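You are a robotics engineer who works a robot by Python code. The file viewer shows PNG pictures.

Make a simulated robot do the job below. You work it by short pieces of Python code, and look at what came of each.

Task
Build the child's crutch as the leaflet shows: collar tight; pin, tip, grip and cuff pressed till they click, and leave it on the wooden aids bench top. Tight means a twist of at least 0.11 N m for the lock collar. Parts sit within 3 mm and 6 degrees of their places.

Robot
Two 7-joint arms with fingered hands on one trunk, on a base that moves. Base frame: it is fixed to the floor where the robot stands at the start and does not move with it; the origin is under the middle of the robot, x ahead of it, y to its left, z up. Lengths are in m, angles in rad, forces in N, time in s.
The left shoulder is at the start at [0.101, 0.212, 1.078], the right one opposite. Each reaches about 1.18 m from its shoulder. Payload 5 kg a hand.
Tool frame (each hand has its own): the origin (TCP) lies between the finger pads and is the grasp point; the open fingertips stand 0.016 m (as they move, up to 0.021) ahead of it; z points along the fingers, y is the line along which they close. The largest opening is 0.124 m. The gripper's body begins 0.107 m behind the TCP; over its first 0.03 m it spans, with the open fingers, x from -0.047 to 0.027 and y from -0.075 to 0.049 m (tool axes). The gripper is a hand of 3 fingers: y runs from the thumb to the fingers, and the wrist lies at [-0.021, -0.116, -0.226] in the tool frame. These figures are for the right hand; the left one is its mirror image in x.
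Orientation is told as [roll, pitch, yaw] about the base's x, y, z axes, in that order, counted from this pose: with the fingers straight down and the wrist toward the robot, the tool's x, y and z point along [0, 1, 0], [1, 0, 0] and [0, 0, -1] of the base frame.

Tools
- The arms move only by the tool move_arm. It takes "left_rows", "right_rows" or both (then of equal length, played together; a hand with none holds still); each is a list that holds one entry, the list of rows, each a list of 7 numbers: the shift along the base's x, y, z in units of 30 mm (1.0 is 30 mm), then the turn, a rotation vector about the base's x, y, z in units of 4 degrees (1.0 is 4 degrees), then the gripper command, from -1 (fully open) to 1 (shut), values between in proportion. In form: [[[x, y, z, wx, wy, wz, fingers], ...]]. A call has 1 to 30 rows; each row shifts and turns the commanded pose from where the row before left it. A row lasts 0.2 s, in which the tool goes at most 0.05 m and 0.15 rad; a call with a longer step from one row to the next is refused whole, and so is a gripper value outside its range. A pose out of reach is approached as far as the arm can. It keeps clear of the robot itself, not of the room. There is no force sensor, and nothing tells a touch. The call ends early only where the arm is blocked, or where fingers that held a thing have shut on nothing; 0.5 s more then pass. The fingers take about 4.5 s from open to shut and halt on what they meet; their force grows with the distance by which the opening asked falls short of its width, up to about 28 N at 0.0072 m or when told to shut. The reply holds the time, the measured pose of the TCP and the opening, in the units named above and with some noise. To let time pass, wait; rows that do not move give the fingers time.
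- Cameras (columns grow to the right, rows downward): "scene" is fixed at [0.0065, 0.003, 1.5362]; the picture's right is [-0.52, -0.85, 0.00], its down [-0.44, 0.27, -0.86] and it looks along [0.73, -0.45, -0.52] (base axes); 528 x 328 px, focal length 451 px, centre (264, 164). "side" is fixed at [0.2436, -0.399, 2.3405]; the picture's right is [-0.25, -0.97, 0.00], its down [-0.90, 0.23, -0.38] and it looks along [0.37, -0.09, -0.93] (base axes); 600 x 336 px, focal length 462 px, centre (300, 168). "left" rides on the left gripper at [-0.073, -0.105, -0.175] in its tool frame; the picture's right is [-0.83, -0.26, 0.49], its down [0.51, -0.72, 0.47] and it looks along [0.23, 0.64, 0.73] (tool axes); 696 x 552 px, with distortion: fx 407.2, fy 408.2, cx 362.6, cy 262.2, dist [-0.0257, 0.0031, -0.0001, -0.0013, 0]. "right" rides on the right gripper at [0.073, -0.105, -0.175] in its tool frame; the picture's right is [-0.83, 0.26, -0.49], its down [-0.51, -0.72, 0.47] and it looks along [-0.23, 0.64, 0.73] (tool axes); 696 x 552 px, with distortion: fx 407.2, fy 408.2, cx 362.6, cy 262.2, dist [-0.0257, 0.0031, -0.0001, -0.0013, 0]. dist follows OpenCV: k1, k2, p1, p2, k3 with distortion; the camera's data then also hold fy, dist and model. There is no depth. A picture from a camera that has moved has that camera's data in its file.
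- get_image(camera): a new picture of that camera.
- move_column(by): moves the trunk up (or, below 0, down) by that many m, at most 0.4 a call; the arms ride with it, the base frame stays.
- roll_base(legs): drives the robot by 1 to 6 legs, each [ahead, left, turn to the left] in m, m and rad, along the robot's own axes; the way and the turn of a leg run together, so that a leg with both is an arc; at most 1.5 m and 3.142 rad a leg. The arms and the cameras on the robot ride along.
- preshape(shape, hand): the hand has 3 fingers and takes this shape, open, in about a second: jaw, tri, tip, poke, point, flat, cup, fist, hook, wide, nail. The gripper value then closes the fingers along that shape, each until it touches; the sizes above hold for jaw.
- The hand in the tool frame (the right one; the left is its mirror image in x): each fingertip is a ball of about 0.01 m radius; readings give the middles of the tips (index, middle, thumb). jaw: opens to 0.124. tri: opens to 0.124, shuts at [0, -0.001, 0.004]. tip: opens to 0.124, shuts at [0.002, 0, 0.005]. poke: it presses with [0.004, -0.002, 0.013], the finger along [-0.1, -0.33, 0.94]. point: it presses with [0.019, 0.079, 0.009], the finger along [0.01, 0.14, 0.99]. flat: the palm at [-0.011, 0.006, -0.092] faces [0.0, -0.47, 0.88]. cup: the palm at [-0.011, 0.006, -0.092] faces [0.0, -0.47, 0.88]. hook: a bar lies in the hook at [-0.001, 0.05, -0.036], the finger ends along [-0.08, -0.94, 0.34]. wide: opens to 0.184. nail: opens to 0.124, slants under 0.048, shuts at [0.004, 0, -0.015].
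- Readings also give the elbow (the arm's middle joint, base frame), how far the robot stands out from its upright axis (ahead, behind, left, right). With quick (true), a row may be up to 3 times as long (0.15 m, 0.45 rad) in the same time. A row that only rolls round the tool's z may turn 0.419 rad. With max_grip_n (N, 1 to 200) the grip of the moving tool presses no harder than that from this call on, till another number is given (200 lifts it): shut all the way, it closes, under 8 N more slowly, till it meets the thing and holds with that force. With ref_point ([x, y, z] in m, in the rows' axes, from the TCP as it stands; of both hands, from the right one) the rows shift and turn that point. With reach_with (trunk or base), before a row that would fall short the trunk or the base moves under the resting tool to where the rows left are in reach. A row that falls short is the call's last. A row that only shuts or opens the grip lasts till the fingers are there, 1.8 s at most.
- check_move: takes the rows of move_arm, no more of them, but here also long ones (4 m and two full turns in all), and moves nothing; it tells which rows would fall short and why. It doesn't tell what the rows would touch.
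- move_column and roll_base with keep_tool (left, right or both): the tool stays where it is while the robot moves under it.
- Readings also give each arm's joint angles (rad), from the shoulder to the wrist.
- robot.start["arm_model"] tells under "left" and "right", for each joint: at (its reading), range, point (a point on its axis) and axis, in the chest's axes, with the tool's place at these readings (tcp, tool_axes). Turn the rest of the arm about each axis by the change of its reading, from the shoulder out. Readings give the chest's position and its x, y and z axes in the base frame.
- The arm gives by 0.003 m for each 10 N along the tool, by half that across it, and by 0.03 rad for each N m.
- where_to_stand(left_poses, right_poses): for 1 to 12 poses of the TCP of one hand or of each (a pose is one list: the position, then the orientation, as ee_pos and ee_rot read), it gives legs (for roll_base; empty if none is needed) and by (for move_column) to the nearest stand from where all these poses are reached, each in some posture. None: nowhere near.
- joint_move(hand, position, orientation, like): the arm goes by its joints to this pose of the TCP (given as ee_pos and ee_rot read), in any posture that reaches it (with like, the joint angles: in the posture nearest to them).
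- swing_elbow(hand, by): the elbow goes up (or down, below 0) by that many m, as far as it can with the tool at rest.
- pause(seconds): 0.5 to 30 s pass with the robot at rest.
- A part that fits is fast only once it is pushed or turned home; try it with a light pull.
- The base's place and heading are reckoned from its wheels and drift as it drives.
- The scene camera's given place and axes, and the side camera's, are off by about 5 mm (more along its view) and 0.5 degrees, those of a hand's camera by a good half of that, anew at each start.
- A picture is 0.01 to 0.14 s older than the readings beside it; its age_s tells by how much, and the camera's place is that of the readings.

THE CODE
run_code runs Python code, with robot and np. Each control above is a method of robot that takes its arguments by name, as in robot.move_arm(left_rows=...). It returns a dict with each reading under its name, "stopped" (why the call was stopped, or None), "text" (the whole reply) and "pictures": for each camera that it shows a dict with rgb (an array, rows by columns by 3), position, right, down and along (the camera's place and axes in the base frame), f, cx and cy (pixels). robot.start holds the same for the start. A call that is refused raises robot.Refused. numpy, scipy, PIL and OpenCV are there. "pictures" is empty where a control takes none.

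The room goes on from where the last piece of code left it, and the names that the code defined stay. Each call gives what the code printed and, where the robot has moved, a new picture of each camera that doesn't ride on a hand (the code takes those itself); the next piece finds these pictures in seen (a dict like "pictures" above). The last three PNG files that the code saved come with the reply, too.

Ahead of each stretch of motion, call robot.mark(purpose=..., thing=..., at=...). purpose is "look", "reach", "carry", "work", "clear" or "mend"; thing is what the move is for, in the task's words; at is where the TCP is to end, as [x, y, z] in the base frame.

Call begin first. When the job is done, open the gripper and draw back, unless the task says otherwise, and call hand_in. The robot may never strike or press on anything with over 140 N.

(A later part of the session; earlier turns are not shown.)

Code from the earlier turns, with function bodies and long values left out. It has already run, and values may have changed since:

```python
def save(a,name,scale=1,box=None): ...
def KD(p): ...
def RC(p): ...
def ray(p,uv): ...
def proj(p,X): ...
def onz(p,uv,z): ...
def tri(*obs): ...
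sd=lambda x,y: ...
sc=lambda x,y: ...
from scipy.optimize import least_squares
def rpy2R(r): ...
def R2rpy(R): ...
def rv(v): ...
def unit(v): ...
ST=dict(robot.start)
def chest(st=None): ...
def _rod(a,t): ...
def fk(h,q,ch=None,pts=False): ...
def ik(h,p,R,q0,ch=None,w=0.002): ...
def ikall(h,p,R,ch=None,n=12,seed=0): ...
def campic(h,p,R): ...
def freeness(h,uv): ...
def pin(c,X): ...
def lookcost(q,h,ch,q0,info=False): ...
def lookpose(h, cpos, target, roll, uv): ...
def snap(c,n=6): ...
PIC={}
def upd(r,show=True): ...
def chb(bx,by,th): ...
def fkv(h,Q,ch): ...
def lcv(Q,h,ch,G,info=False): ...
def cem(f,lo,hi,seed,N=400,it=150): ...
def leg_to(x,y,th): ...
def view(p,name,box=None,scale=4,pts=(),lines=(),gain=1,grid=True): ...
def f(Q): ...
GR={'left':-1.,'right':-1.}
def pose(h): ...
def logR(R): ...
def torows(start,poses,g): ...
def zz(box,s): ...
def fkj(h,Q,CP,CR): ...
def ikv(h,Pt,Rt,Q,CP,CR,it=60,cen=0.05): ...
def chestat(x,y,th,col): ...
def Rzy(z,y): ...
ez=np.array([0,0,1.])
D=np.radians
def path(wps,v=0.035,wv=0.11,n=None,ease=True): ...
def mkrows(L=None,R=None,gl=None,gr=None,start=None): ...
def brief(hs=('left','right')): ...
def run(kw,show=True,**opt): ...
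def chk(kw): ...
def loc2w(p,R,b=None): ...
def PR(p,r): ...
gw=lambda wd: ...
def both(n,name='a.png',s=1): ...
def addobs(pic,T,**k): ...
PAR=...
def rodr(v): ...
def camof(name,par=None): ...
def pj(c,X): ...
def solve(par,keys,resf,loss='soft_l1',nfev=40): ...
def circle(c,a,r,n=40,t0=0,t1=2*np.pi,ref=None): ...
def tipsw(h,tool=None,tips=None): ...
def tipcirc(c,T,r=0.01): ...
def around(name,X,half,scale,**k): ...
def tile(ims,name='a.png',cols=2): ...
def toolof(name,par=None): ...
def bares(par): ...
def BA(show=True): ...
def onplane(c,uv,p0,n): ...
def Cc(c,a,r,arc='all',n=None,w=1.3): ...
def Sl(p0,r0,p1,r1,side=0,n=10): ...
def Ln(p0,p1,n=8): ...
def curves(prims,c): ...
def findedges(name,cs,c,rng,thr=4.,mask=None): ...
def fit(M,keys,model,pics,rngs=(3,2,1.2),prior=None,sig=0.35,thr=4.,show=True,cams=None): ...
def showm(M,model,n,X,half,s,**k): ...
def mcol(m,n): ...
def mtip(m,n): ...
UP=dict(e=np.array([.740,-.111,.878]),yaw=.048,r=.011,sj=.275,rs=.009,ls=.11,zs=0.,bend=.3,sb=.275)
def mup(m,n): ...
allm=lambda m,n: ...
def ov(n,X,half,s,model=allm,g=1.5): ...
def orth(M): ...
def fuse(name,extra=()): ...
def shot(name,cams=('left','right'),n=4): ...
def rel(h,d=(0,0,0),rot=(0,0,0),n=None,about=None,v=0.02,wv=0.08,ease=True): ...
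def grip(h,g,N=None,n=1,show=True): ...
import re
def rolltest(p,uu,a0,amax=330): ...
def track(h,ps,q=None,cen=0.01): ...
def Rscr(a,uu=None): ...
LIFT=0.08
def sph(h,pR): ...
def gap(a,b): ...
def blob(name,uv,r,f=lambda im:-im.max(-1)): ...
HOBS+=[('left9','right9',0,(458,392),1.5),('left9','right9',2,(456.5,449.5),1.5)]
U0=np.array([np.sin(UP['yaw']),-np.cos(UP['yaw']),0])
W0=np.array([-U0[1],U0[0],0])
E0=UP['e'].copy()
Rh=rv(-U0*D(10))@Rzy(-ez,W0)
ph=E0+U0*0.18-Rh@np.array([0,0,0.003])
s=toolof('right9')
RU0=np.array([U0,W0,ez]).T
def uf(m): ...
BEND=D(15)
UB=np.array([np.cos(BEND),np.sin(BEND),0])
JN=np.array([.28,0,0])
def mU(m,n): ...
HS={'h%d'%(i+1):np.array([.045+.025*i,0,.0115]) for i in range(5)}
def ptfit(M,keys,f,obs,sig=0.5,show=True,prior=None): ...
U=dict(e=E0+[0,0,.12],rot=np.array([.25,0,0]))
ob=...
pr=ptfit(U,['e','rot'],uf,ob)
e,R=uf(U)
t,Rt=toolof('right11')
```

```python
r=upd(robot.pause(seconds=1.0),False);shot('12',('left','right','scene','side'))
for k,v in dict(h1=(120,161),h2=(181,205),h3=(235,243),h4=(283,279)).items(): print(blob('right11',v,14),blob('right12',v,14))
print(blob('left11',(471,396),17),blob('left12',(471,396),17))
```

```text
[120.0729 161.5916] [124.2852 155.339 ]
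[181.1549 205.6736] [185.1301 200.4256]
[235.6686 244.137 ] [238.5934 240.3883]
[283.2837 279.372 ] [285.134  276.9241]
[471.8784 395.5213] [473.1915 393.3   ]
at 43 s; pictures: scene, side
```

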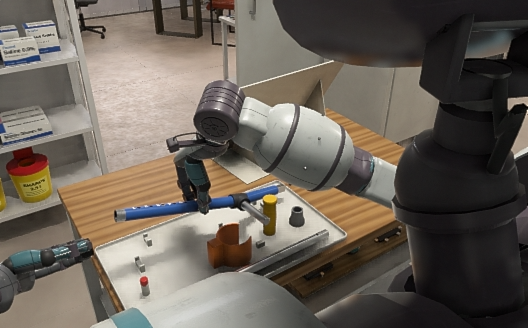

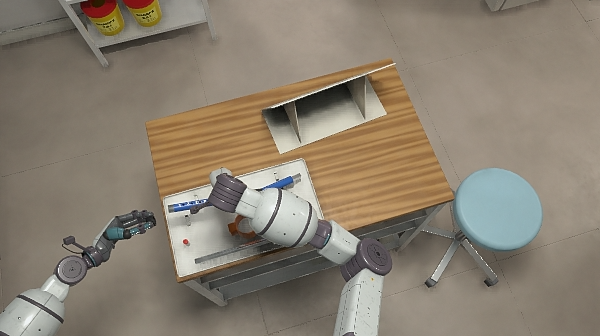

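```python
be=D(10.7);uu=U0*np.cos(be)-ez*np.sin(be);Ee=np.array([.7378,-.1105,.9415])
pL=path([pose('left'),(Ee-uu*.06,Rscr(-10,uu)),(Ee-uu*.04,Rscr(-70,uu))],wv=0.13)
pR=rel('right',[0.0005,-0.001,-0.048],n=6)
kw=mkrows(pL,pR);chk(kw)
chk(mkrows([pL[len(pL)//2],pL[-1]]+[(Ee-uu*.01,Rscr(a,uu)) for a in range(-55,260,15)]))
robot.mark(purpose='carry',thing='lock collar',at=pL[-1][0].tolist())
run(kw);shot('13',('left','right','scene','side'));both('13')
```

```text
every row is in reach
every row is in reach
t 46.6 stopped: None
left [0.7357, -0.0717, 0.9486] [1.365, 0.338, 3.125] w 0.0254 q [1.761, 0.792, -1.695, 1.258, 2.7, -1.557, 2.644] elb [0.4395, 0.3049, 1.1901]
right [0.7477, -0.2866, 0.9111] [0.005, 0.174, 0.05] w 0.0189 q [1.243, 0.515, -0.855, 1.855, 0.62, -1.663, 0.843] elb [0.4171, -0.6421, 1.0007]
left joints allow a turn about the tool's z of : [2.443, -0.349]
right joints allow a turn about the tool's z of : [2.094, -3.665]
at 47 s; pictures: scene, side, a.png
```

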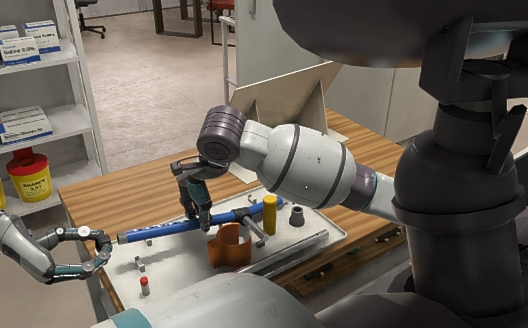

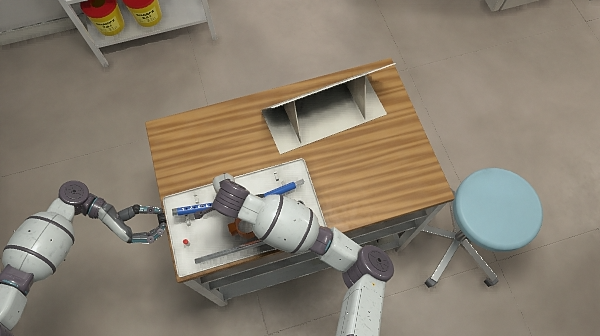

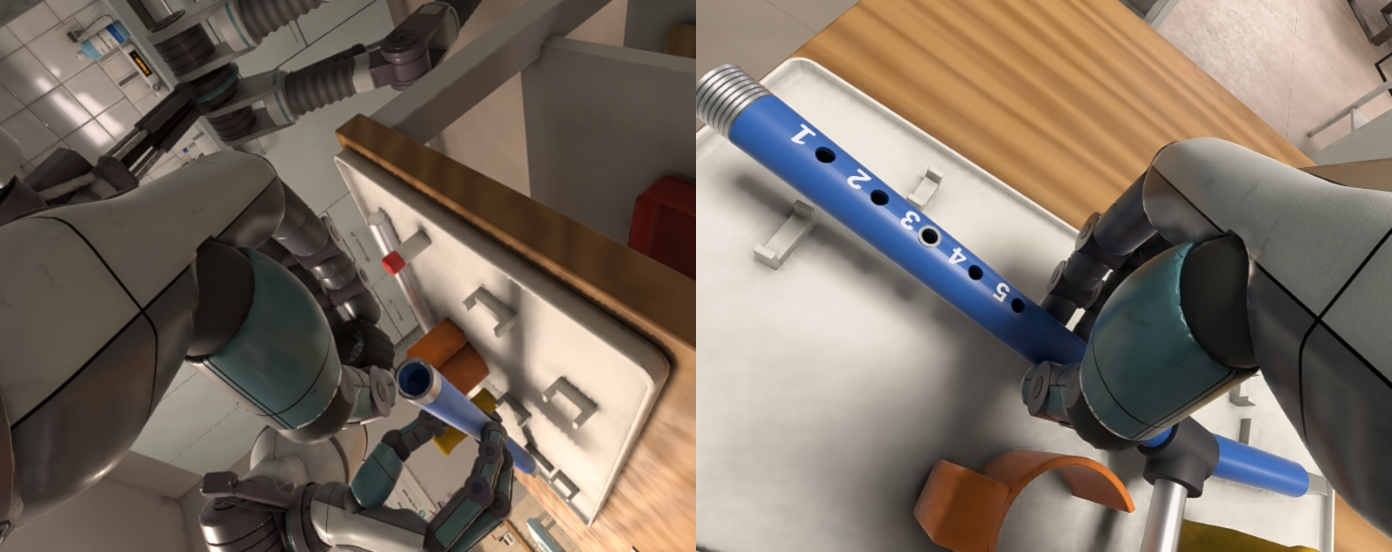

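```python
U.update(e=Ee.copy())
ob=[('right13',HS[k],blob('right13',v,14)) for k,v in dict(h1=(129,154),h2=(183,197),h3=(234,236),h4=(280,272)).items()]+[('left13',(0,0,0),(415,379))]
pr=ptfit(U,['e','rot'],uf,ob+[('scene13',(0,0,0),(119,239))],prior=lambda m:[(m['rot'][1]-.1)/.1])
U['parts']={'left':'ae','right':'acde','scene':'abcde','side':'ad'}
def mU2(m,n):
    e,R=uf(m);return mU(m,n)+([Cc(e,R[:,0],0.0098)] if PIC[n]['cam']=='left' else [])
fit(U,['e','rot'],mU2,['left13','right13','scene13','side13'],prior=lambda m:pr(m)[:8])
e,R=uf(U);print('u',R[:,0],'peg',e+R@(JN+UB*.165),'cradle pt',e+R@(JN+UB*.09),'stub',e+R@[.28,-.085,0])
t,Rt=toolof('left13');print('end in L tool',Rt.T@(e-t),'u',Rt.T@R[:,0])
CH=dict(c=np.array([.003,.0006,-.0045]),a=np.zeros(2))
def mCH(m,n):
    t,Rt=toolof('left'+re.sub(r'\D','',n));c=t+Rt@m['c'];a=Rt@unit([m['a'][0],m['a'][1],1])
    if PIC[n]['cam']=='left': return [Cc(c,a,.01,(-1.2,.9)),Cc(c+a*.0217,a,.0169,(-.5,1.2)),Sl(c+a*.005,.0169,c+a*.02,.0169,1,6)]
    return [Cc(c+a*.0217,a,.0169,'near'),Sl(c+a*.012,.0169,c+a*.02,.0169,0,4)]
mm=lambda m,n:mU2(U,n)+mCH(CH,n)
tile([showm(0,mm,'left13',(390,365),60,6,gain=2),showm(0,mm,'scene13',(112,241),30,12,gain=1.6),showm(CH,mCH,'left12',(365,350),45,8,gain=2.2),showm(0,mm,'right13',(70,120),90,4)])
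```

```text
[ 0.2 -0.1  0.  -0.2 -0.3  0.4  0.2 -0.1 -0.  -0.4 -1.9 -0.9 -0.9] {'e': array([ 755.5, -108.6,  935.3]), 'rot': array([143.2, -76.2, -95.3])}
left13 76/88 0.31 | right13 50/96 0.25 | scene13 91/108 0.22 | side13 58/64 0.27
  e [ 754.1 -109.2  935. ]+-[0.1 0.1 0.1]  rot [151.1   8.5 -89. ]+-[0.7 5.3 0.6]
u [-0.0393 -0.9878 -0.1505] peg [ 0.7795 -0.5449  0.8685] cradle pt [ 0.7629 -0.4726  0.8796] stub [ 0.6581 -0.3825  0.8935]
end in L tool [-0.0113 -0.0131  0.0397] u [0.0696 0.0719 0.995 ]
at 47 s; pictures: a.png
```

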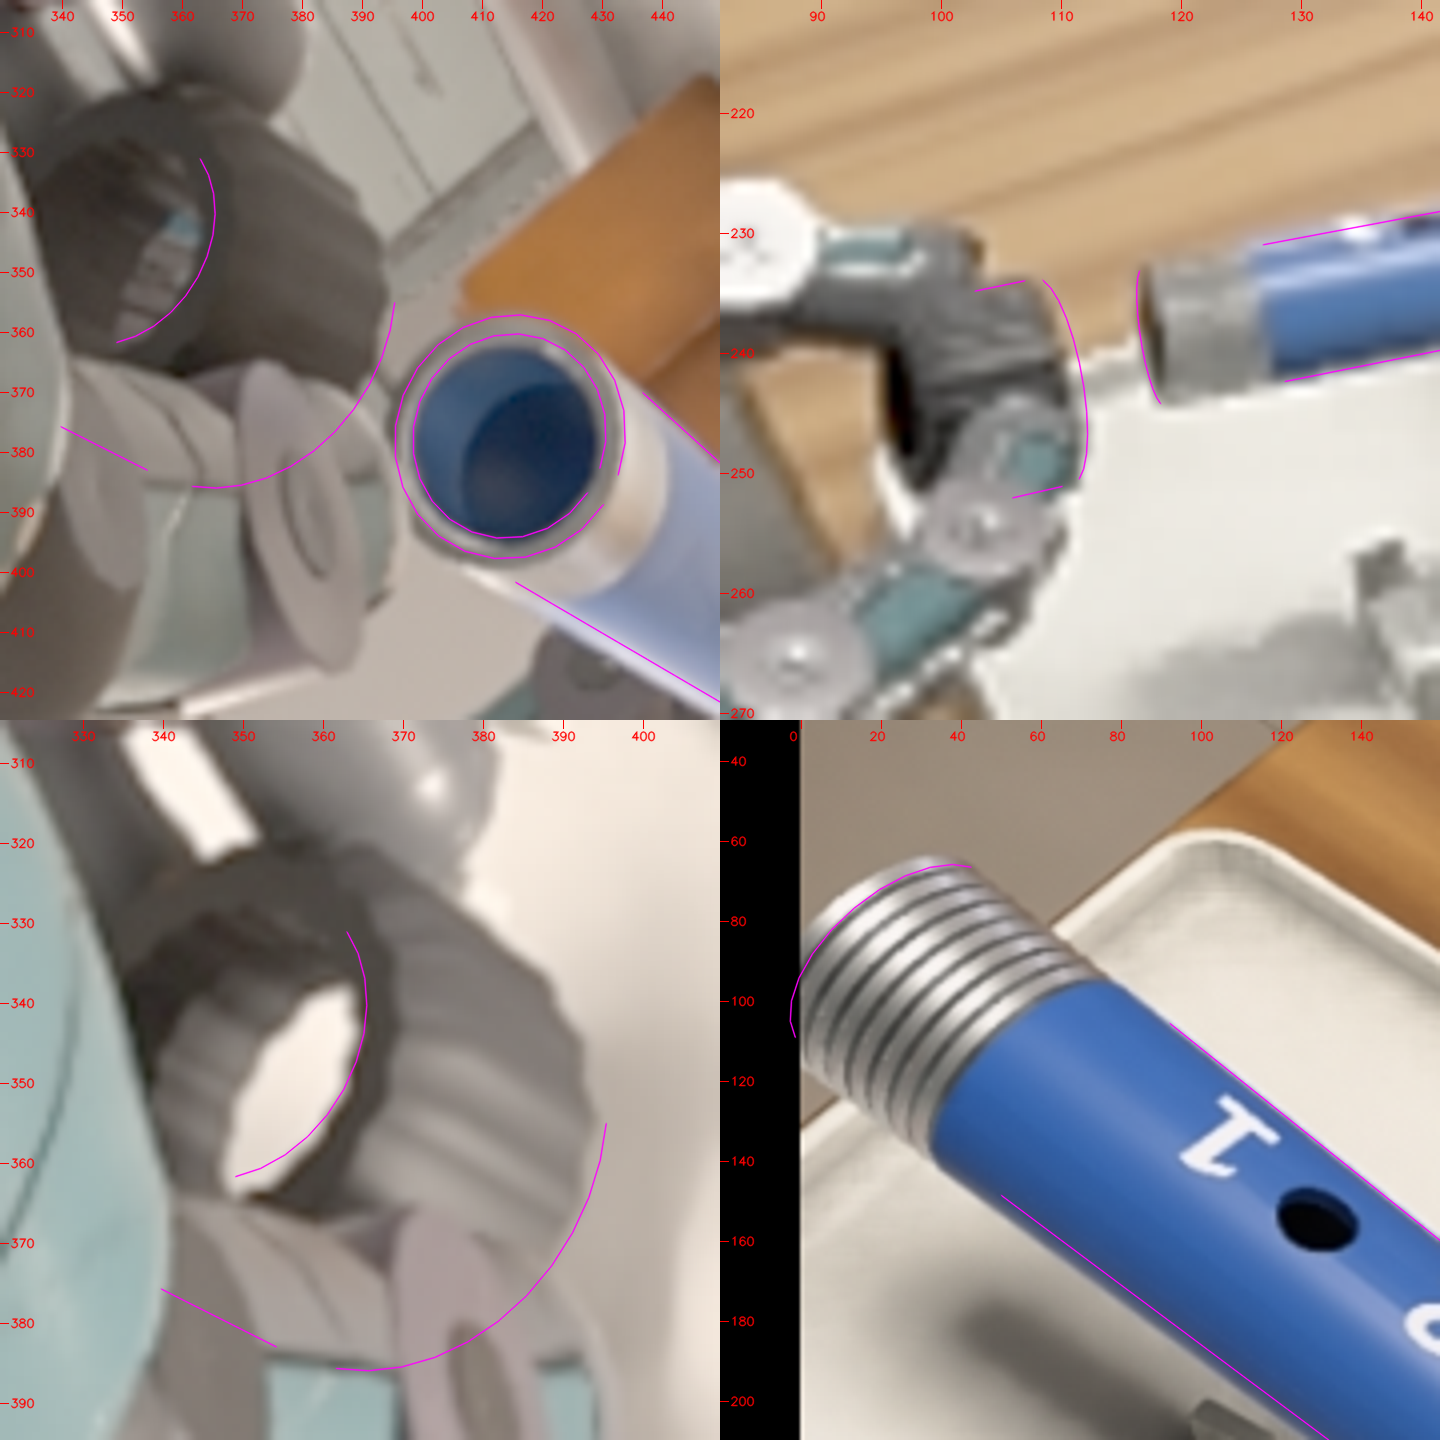

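```python
shot('14',('left','right','scene','side'))
for k,v in dict(h1=(129,154),h3=(234,236)).items(): print(blob('right13',v,14),blob('right14',v,14))
print(blob('left13',(414,378),18),blob('left14',(414,378),18))
view(camof('left14'),'a.png',(380,340,620,552),5,gain=1.5,lines=curves(mU(dict(U,parts={}),'left14'),camof('left14')))
view(camof('right14'),'b.png',(400,380,696,552),4,gain=1.2,lines=curves(mU(dict(U,parts={}),'right14'),camof('right14')))
```

```text
[128.669  154.7852] [128.6678 154.7881]
[233.3442 235.8054] [233.3465 235.8097]
[417.3639 380.9796] [417.3426 380.9431]
at 47 s; pictures: a.png, b.png
```

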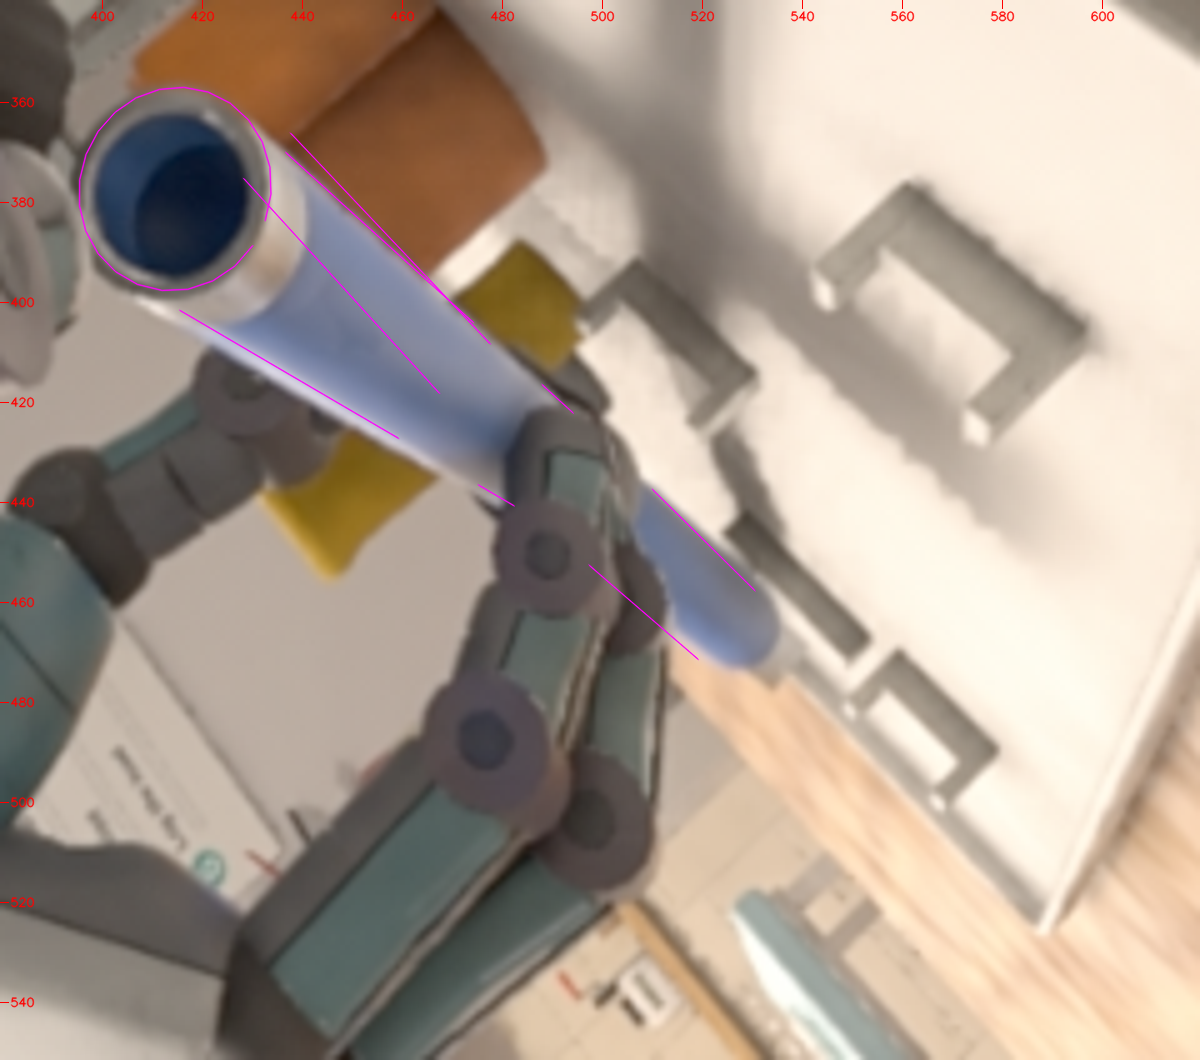

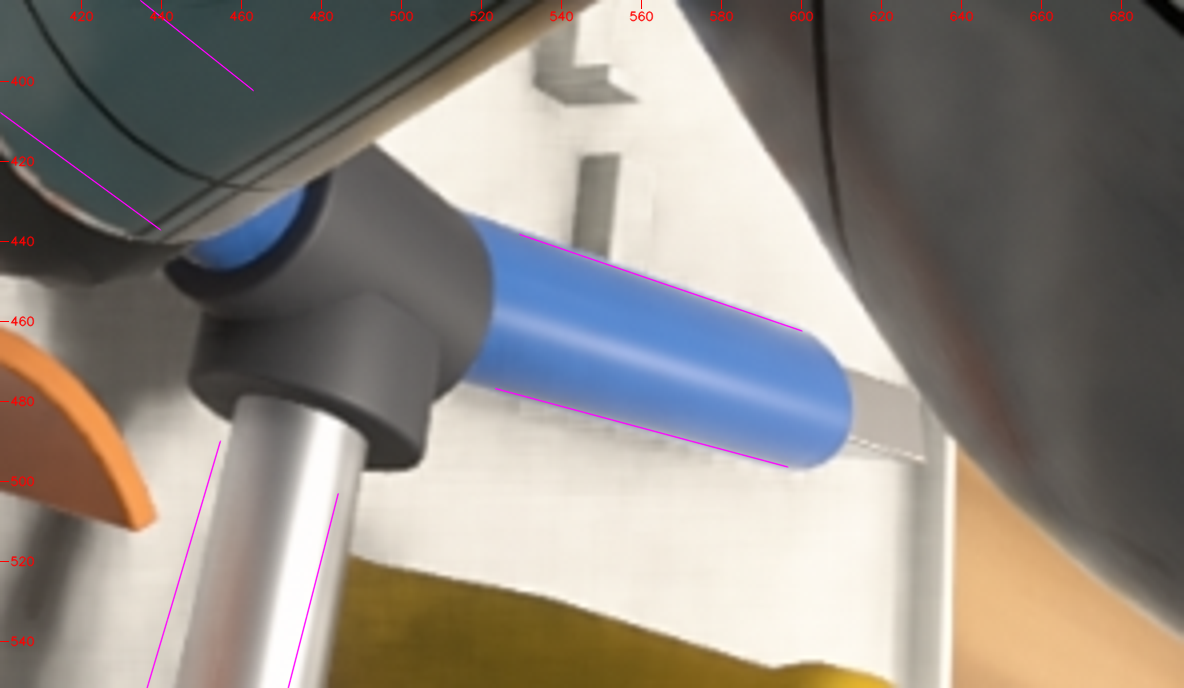

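```python
NS=np.array([.0008]*3+[.0015]*3)
def jfit(Ms,model,pics,rngs=(4,2.5,1.3),pts=None,prior=None,sig=0.4,thr=3.,show=True,free=True):
    # Ms: list of (dict,keys); model(n) and pts() read the dicts in place; hand poses are refined too
    Ms=list(Ms);nk=['n_'+n for n in pics if PIC[n]['cam'] in GR and free]
    for k in nk: PAR.setdefault(k,np.zeros(6))
    slots=[(M,k) for M,ks in Ms for k in ks]+[(PAR,k) for k in nk];sizes=[np.size(M[k]) for M,k in slots];nd=[np.ndim(M[k]) for M,k in slots]
    def setx(x):
        i=0
        for (M,k),s,d in zip(slots,sizes,nd): M[k]=x[i:i+s].copy() if d else float(x[i]);i+=s
    x00=np.concatenate([np.ravel(M[k]) for M,k in slots]).astype(float);x0=x00.copy()
    for rng in rngs:
        E={n:findedges(n,curves(model(n),camof(n)),camof(n),rng*(1 if PIC[n]['cam'] in GR else .6),thr) for n in pics if rng and model(n)}
        def res(dx):
            setx(x0+dx*1e-3);out=[(x0+dx*1e-3-x00)/0.1]+[PAR[k]/NS for k in nk];cams={n:camof(n) for n in pics}
            for n,(U_,N,ok) in E.items():
                out.append(np.sum((pj(cams[n],np.vstack(curves(model(n),cams[n])))-U_)*N,1)*ok/(sig if PIC[n]['cam'] in GR else sig*1.5))
            if pts:
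                for n,X,uv,sg in pts(): out+= [(pj(cams[n],X)[0]-uv)/(sg*2)]*4
            if prior: out.append(np.ravel(prior()))
            return np.concatenate(out)
        s=least_squares(res,np.zeros_like(x0),loss='cauchy' if 0<rng<2 else 'soft_l1',f_scale=1.5,max_nfev=25);x0=x0+s.x*1e-3;setx(x0)
    if show:
        st=[]
        for n,(U_,N,ok) in E.items():
            d=np.sum((pj(camof(n),np.vstack(curves(model(n),camof(n))))-U_)*N,1)[ok];st.append('%s %d/%d %.2f'%(n,ok.sum(),len(ok),np.median(np.abs(d)) if ok.any() else -1))
        if pts: st.append('pts '+str(np.round([np.linalg.norm(pj(camof(n),X)[0]-uv) for n,X,uv,sg in pts()],1)))
        print(' | '.join(st));sd=np.sqrt(np.diag(np.linalg.pinv(s.jac.T@s.jac)));i=0;o=[]
        for (M,k),sz in zip(slots,sizes):
            o.append('%s %s'%(k,np.round(M[k]*1000,1))+('' if M is PAR else '+-%s'%sd[i:i+sz].round(1)));i+=sz
        print('  '+'  '.join(o))
def uw(X): e,R=uf(U);return e+R@np.array(X,float)
def mUp(parts,r=None):
    e,R=uf(U);u,w,z=R.T;J=e+u*U.get('sj',.28);ub=R@UB;r=U.get('r',.0117);o=[]
    if 'a' in parts: o+=[Sl(e+u*.025,r,e+u*.14,r,n=20)]
    if 'b' in parts: o+=[Sl(e+u*.21,r,e+u*.25,r,n=6)]
    if 'm' in parts: o+=[Sl(e+u*.145,r,e+u*.205,r,n=10)]
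    if 'c' in parts: o+=[Sl(J-w*.03,U.get('rs',.0083),J-w*.1,U.get('rs',.0083))]
    if 'd' in parts: o+=[Sl(J+ub*.04,r,J+ub*.125,r,n=12)]
    if 'i' in parts: o+=[Cc(e,u,U.get('ri',.0097))]
    if 'n' in parts: o+=[Cc(e,u,r,'near')]
    if 'f' in parts: o+=[Cc(e,u,r,'far')]
    if 't' in parts: o+=[Cc(e+u*U.get('st',.017),u,r,'near',w=1.1)]
    return o
def show(model,n,X,half,s,**k): return around(n,X,half,s,lines=curves(model(n),camof(n)),**k)
U.update(r=.0117,ri=.0097,st=.017,sj=.28,rs=.0083)
ob=[(n.replace('13','14'),X,uv) for n,X,uv in ob]
ptfit(U,['e','rot'],uf,ob+[('scene14',(0,0,0),(118,238.5))],prior=lambda m:[(m['rot'][1]+.1)/.05])
m14=lambda n:mUp({'left':'ait','right':'acdnt','scene':'abcdft','side':'ad'}[PIC[n]['cam']])
jfit([(U,['e','rot','r','ri','st','sj','rs'])],m14,['left14','right14','scene14','side14'],rngs=(6,4,2.5,1.3),pts=lambda:[(n,uw(X),uv,.4) for n,X,uv in ob[:4]])
e,R=uf(U);t,Rt=toolof('left14');print('u',R[:,0],'end in L tool',Rt.T@(e-t),'u',Rt.T@R[:,0],'pad pt',uw(JN+UB*.09))
def mC(n):
    t,Rt=toolof('left'+re.sub(r'\D','',n));c=t+Rt@CH['c'];a=Rt@unit([CH['a'][0],CH['a'][1],1])
    if PIC[n]['cam']=='left': return [Cc(c,a,.01,(-.7,.9)),Cc(c+a*.0217,a,.0169,(-1.3,-.3)),Sl(c+a*.008,.0169,c+a*.02,.0169,-1,6)]
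    return [Cc(c+a*.0217,a,.0169,(-1.3,0)),Sl(c+a*.012,.0169,c+a*.02,.0169,-1,4)]
for h in GR: e1,e2=PIC[h+'13']['ests'],PIC[h+'14']['ests'];print(e1[0][0]-e2[0][0])
jfit([(CH,['c','a'])],mC,['left12','left14'],thr=1.5,free=False,prior=lambda:np.r_[(CH['c']+.009*np.r_[CH['a'],0]-[.003,0.0003,-.0045])/.0007,CH['a']/.04])
mm=lambda n:m14(n)+mC(n)
tile([show(mm,'left14',(390,365),60,6,gain=2),show(mm,'scene14',(112,241),30,12,gain=1.6),show(mC,'left12',(365,350),45,8,gain=2.2),show(mm,'right14',(90,120),90,4)])
```

```text
[ 0.1  0.   0.  -0.1 -0.2  0.4  0.2 -0.1 -0.  -0.1 -0.9 -0.4  0. ] {'e': array([ 755.6, -108.6,  935.4]), 'rot': array([144.6, -99.8, -95.1])}
left14 75/76 0.20 | right14 67/108 0.15 | scene14 86/120 0.16 | side14 51/64 0.13 | pts [1.2 0.3 0.6 0.2]
  e [ 753.5 -109.   935.1]+-[0.6 0.3 0.6]  rot [147.5  70.6 -87.7]+-[ 2.  10.9  2.4]  r 11.7+-[0.1]  ri 8.9+-[0.1]  st 14.3+-[0.1]  sj 275.8+-[0.8]  rs 7.4+-[0.1]  n_left14 [ -6.5 -12.5  -1.6  -0.7   0.2  -0.5]  n_right14 [-0.8 -0.3 -0.6 15.  -0.6  2.8]
u [-0.0427 -0.9882 -0.1472] end in L tool [-0.0143 -0.0191  0.0272] u [0.073  0.0737 0.9946] pad pt [ 0.7611 -0.4723  0.8795]
[0. 0. 0.]
[0. 0. 0.]
left12 30/30 0.38 | left14 30/30 0.43
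  c [ 4.4  0.  -4.6]+-[0.3 0.4 0.6]  a [-11.8  14.7]+-[ 9.6 10. ]
at 47 s; pictures: a.png
```

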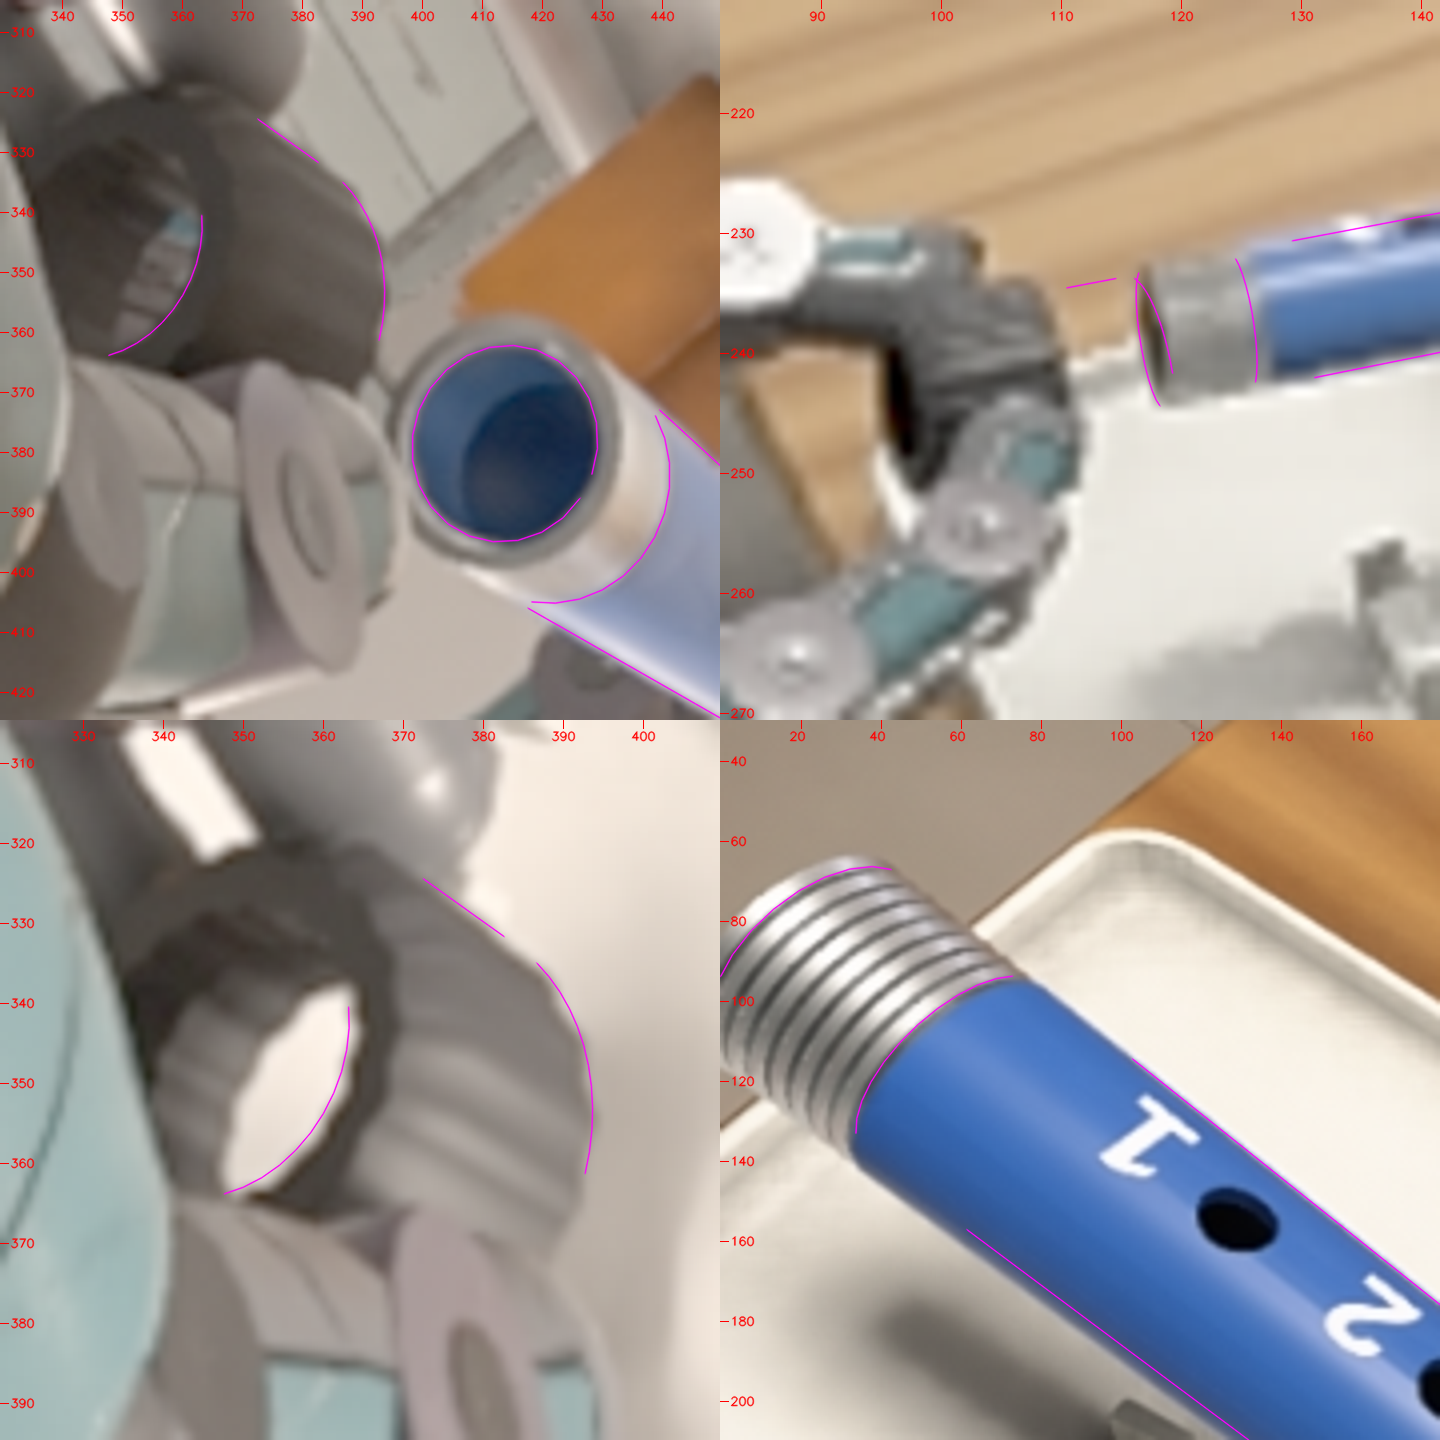

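```python
def rob(r,hard):
    return np.sign(r)*1.5*np.sqrt(np.log1p((r/1.5)**2)) if hard else np.sign(r)*1.5*np.sqrt(2*(np.sqrt(1+(r/1.5)**2)-1))
def jfit(Ms,model,pics,rngs=(4,2.5,1.3),pts=None,prior=None,sig=0.5,thr=3.,show=True,free=True):
    Ms=list(Ms);nk=['n_'+n for n in pics if PIC[n]['cam'] in GR and free]
    for k in nk: PAR.setdefault(k,np.zeros(6))
    slots=[(M,k) for M,ks in Ms for k in ks]+[(PAR,k) for k in nk];sizes=[np.size(M[k]) for M,k in slots];nd=[np.ndim(M[k]) for M,k in slots]
    def setx(x):
        i=0
        for (M,k),s,d in zip(slots,sizes,nd): M[k]=x[i:i+s].copy() if d else float(x[i]);i+=s
    x00=np.concatenate([np.ravel(M[k]) for M,k in slots]).astype(float);x0=x00.copy()
    for rng in rngs:
        E={n:findedges(n,curves(model(n),camof(n)),camof(n),rng*(1 if PIC[n]['cam'] in GR else .6),thr) for n in pics if rng and model(n)}
        def res(dx):
            setx(x0+dx*1e-3);out=[(x0+dx*1e-3-x00)/0.1]+[PAR[k]/NS for k in nk];cams={n:camof(n) for n in pics}
            for n,(U_,N,ok) in E.items():
                out.append(rob(np.sum((pj(cams[n],np.vstack(curves(model(n),cams[n])))-U_)*N,1)*ok/sig,rng<2)*(.7 if PIC[n]['cam'] in GR else .35))
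            if pts:
                for n,X,uv,sg in pts(): out.append((pj(cams[n],X)[0]-uv)/sg)
            if prior: out.append(np.ravel(prior()))
            return np.concatenate(out)
        s=least_squares(res,np.zeros_like(x0),max_nfev=25,jac=lambda x:numjac(res,x));x0=x0+s.x*1e-3;setx(x0)
    if show:
        st=[]
        for n,(U_,N,ok) in E.items():
            d=np.sum((pj(camof(n),np.vstack(curves(model(n),camof(n))))-U_)*N,1)[ok];st.append('%s %d/%d %.2f'%(n,ok.sum(),len(ok),np.median(np.abs(d)) if ok.any() else -1))
        if pts: st.append('pts '+str(np.round([np.linalg.norm(pj(camof(n),X)[0]-uv) for n,X,uv,sg in pts()],1)))
        print(' | '.join(st));sd=np.sqrt(np.diag(np.linalg.pinv(s.jac.T@s.jac)));i=0;o=[]
        for (M,k),sz in zip(slots,sizes):
            o.append('%s %s'%(k,np.round(M[k]*1000,1))+('' if M is PAR else '+-%s'%sd[i:i+sz].round(1)));i+=sz
        print('  '+'  '.join(o))
def numjac(f,x,h=1e-3):
    f0=f(x);return np.array([(f(x+h*e_)-f0)/h for e_ in np.eye(len(x))]).T
PAR['n_left14']=np.zeros(6);PAR['n_right14']=np.zeros(6)
U.update(r=.0124,ri=.0098,st=.016,sj=.28,rs=.0088)
HS={'h%d'%(i+1):np.array([.045+.025*i,0,.0122]) for i in range(5)}
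ob=[(n,HS[k],uv) for (n,X,uv),k in zip(ob[:4],HS)]
ptfit(U,['e','rot'],uf,ob+[('left14',(0,0,0),(414,378.5)),('scene14',(0,0,0),(118,238.5))],prior=lambda m:[(m['rot'][1])/.1])
jfit([(U,['e','rot','r','ri','st','sj','rs'])],m14,['left14','right14','scene14','side14'],rngs=(6,4,2.5,1.3),pts=lambda:[(n,uw(X),uv,.4) for n,X,uv in ob[:4]])
e,R=uf(U);t,Rt=toolof('left14');print('u',R[:,0],'end in L tool',Rt.T@(e-t),'u',Rt.T@R[:,0],'pad pt',uw(JN+UB*.09))
tile([show(mm,'left14',(410,385),75,5,gain=1.5),show(mm,'scene14',(112,241),30,12,gain=1.6),show(mm,'right14',(520,470),90,4),show(mm,'right14',(90,140),90,4)])
```

```text
[ 0.  -0.1  0.1 -0.1 -0.2  0.5  0.2 -0.1 -0.  -0.2 -0.9 -0.3 -0.4] {'e': array([ 755. , -108.6,  935.6]), 'rot': array([156.3, -70.4, -89.1])}
left14 75/76 0.28 | right14 86/108 0.19 | scene14 92/120 0.25 | side14 52/64 0.25 | pts [0.3 0.2 0.5 0. ]
  e [ 753.6 -108.9  935.5]+-[0.5 0.5 0.5]  rot [151.3  95.3 -80.1]+-[1.9 8.8 2.3]  r 12.3+-[0.]  ri 9.4+-[0.1]  st 15.3+-[0.1]  sj 279.2+-[2.]  rs 2.2+-[1.2]  n_left14 [-0.9  0.  -0.4  0.9  0.  -0.7]  n_right14 [ 0.3 -0.5  0.2 -0.5  0.  -0.1]
u [-0.0371 -0.9878 -0.1514] end in L tool [-0.0107 -0.0138  0.0393] u [0.0687 0.0691 0.9952] pad pt [ 0.7632 -0.4719  0.8778]
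at 47 s; pictures: a.png
```

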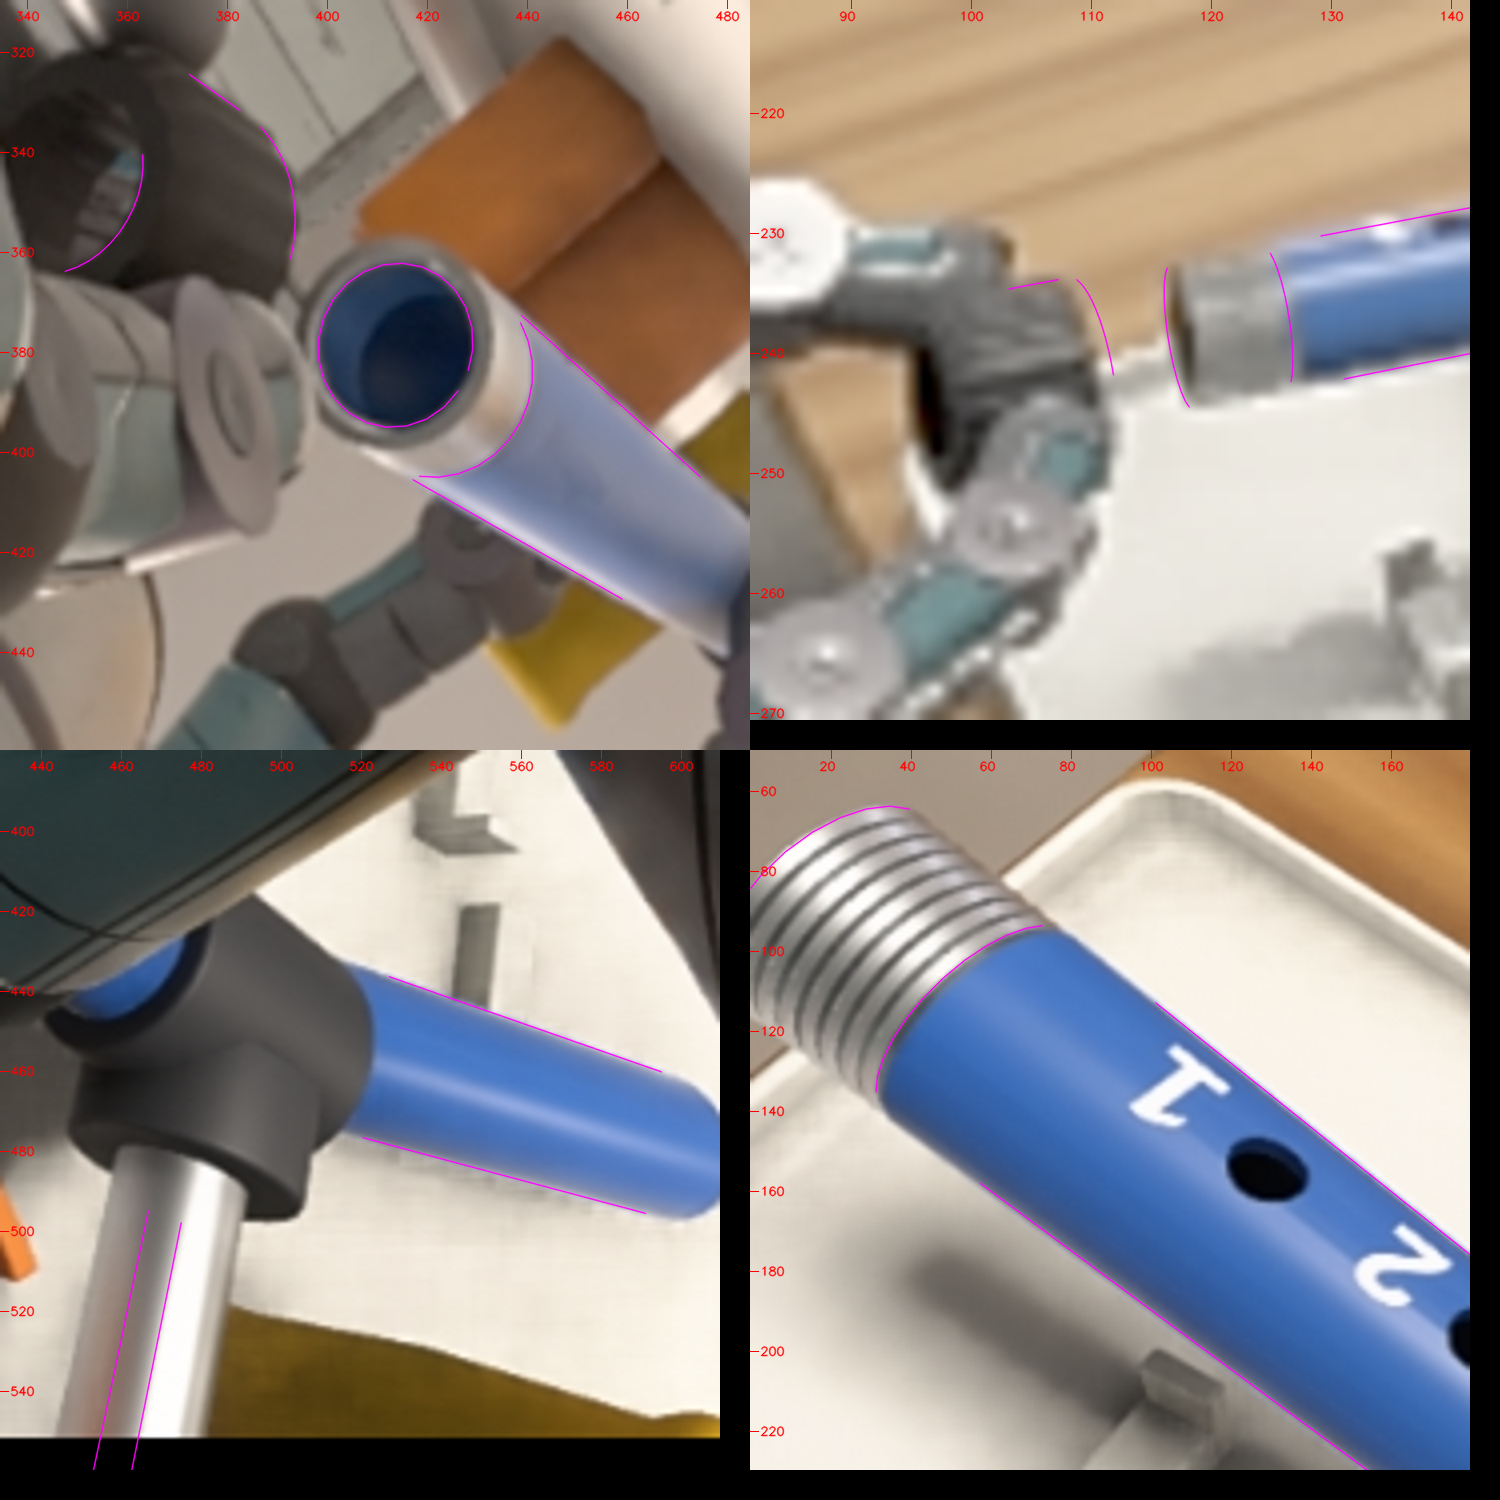

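```python
U.update(rs=.009,sj=.28,r=.0123,ri=.0094,st=.0155)
MO=np.array([.0038,.0003,.0171])
def scrpose(d,a):
    e,R=uf(U);Rt=Rscr(a,R[:,0]);return e+R[:,0]*d-Rt@MO,Rt
s=toolof('left14');tg=scrpose(-.004,-70)
robot.mark(purpose='carry',thing='lock collar',at=tg[0].tolist())
run(mkrows(path([s,tg],n=4),start={'left':s}));shot('15',('left','right','scene'))
def holes(n,ks=('h1','h2','h3','h4'),r=14):
    c=camof(n);o=[]
    for k in ks:
        uv=pj(c,uw(HS[k]))[0];uv=blob(n,uv,r);o.append((n,HS[k],blob(n,uv,r)))
    return o
ob=holes('right15');print([o[2] for o in ob])
tile([show(mm,'left15',(385,360),60,6,gain=2),show(mm,'scene15',(115,241),30,12,gain=1.6),show(mm,'right15',(60,100),60,6)],cols=3)
```

```text
t 47.8 stopped: None
left [0.7574, -0.0878, 0.9349] [1.413, 0.352, 3.051] w 0.0247 q [1.733, 0.675, -1.679, 1.082, 2.693, -1.684, 2.55] elb [0.4688, 0.2641, 1.1732]
left joints allow a turn about the tool's z of : [5.585, -0.524]
[array([129.0343, 157.1862]), array([183.6023, 199.157 ]), array([234.1783, 237.2713]), array([280.0108, 273.284 ])]
at 48 s; pictures: scene, side
```

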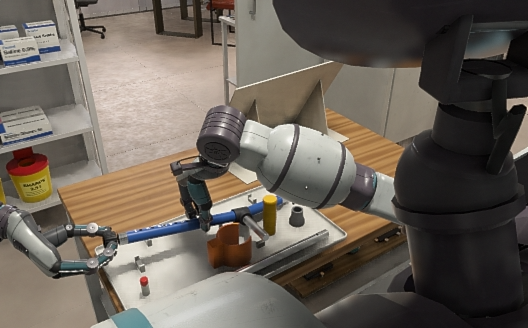

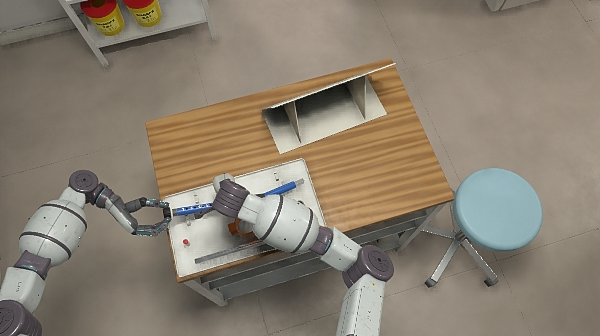

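```python
PIC['left15']['occ']=[[(330,315),(365,315),(392,336),(400,360),(400,410),(330,430)]]
m15=lambda n:mUp({'left':'at','right':'adnt','scene':'abcdt','side':'ad'}[PIC[n]['cam']])
jfit([(U,['e','rot'])],m15,['left15','right15','scene15'],pts=lambda:[(n,uw(X),uv,.4) for n,X,uv in ob])
e,R=uf(U);t,Rt=toolof('left15');print('end rel mouth',Rt.T@(e-t)-MO,'u',Rt.T@R[:,0])
mm=lambda n:m15(n)+mC(n)
tile([show(mm,'left15',(395,360),60,6,gain=2),show(mm,'scene15',(115,241),30,12,gain=1.6),show(mm,'right15',(60,100),60,6)],'b.png')
```

```text
left15 38/52 0.27 | right15 82/88 0.27 | scene15 90/108 0.27 | pts [0.5 0.3 0.4 0.3]
  e [ 752.8 -109.5  935. ]+-[0.6 0.5 0.5]  rot [148.2 103.  -71.1]+-[2.1 8.3 1.8]  n_left15 [-1.   0.2 -0.2  0.6 -0.1 -0.6]  n_right15 [ 0.7 -0.6 -0.  -0.5  0.1  0. ]
end rel mouth [-0.0003  0.0003  0.0048] u [-0.0047 -0.0062  1.    ]
at 48 s; pictures: b.png
```

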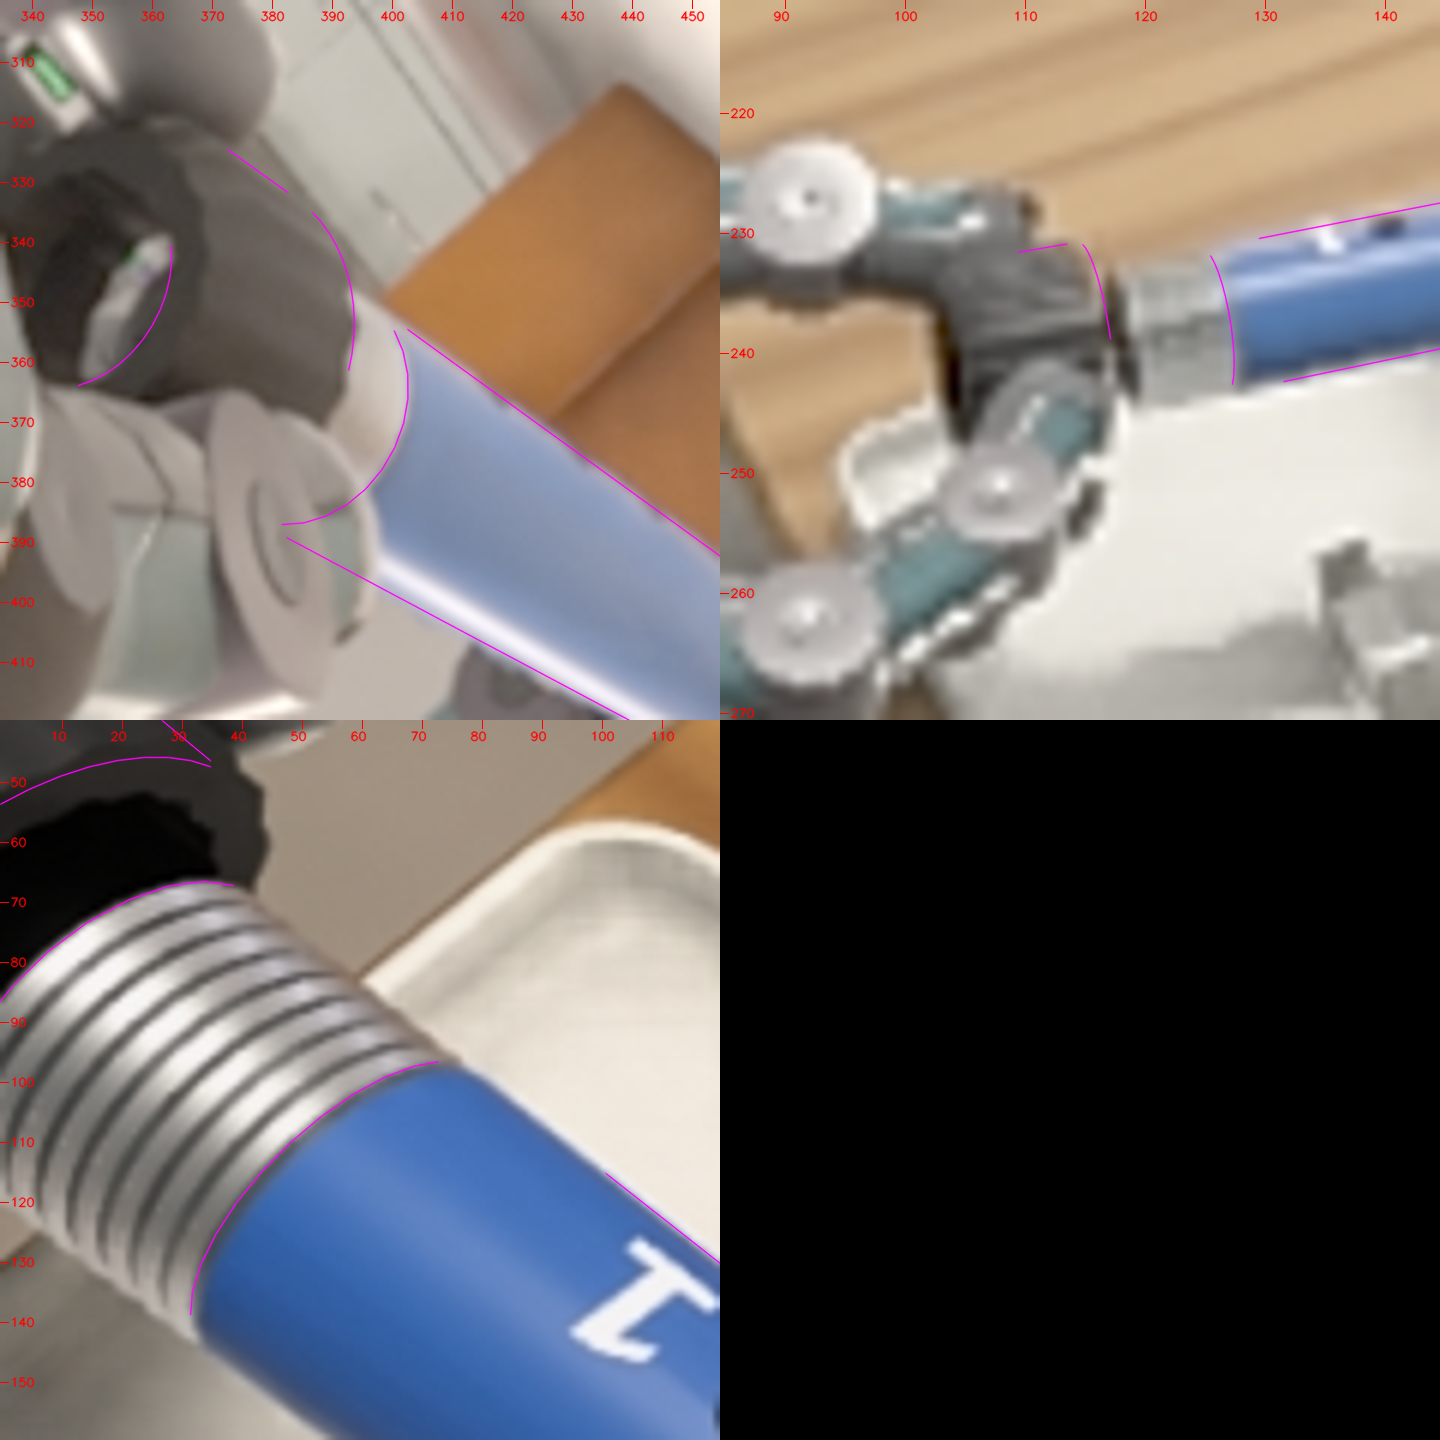

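```python
uu=uf(U)[1][:,0]
robot.mark(purpose='work',thing='lock collar',at=(pose('left')[0]+uu*.011).tolist())
run(mkrows(rel('left',uu*.011,n=4)));shot('16',('left','right','scene'))
ob=holes('right16');print([o[2] for o in ob],ST['left_fingertips'])
def rings(n,r=.0125,ss=(0,.004,.008,.012,.016)): e,R=uf(U);return [Cc(e+R[:,0]*s,R[:,0],r,'near') for s in ss]
tile([show(mm,'left16',(395,360),60,5,gain=2),show(rings,'right16',(60,100),60,5,gain=1.6)],'b.png')
```

```text
t 49.0 stopped: None
left [0.7578, -0.0957, 0.9326] [1.411, 0.352, 3.051] w 0.0254 q [1.74, 0.665, -1.698, 1.086, 2.705, -1.67, 2.548] elb [0.4736, 0.2576, 1.1761]
left joints allow a turn about the tool's z of : [5.76, -0.524]
[array([128.8841, 158.9046]), array([183.7269, 200.6655]), array([234.5709, 238.4382]), array([280.5121, 274.17  ])] [[-0.008, 0.0216, 0.0044], [0.0146, 0.0213, 0.0052], [-0.0004, -0.0236, 0.0035]]
at 49 s; pictures: scene, side, b.png
```

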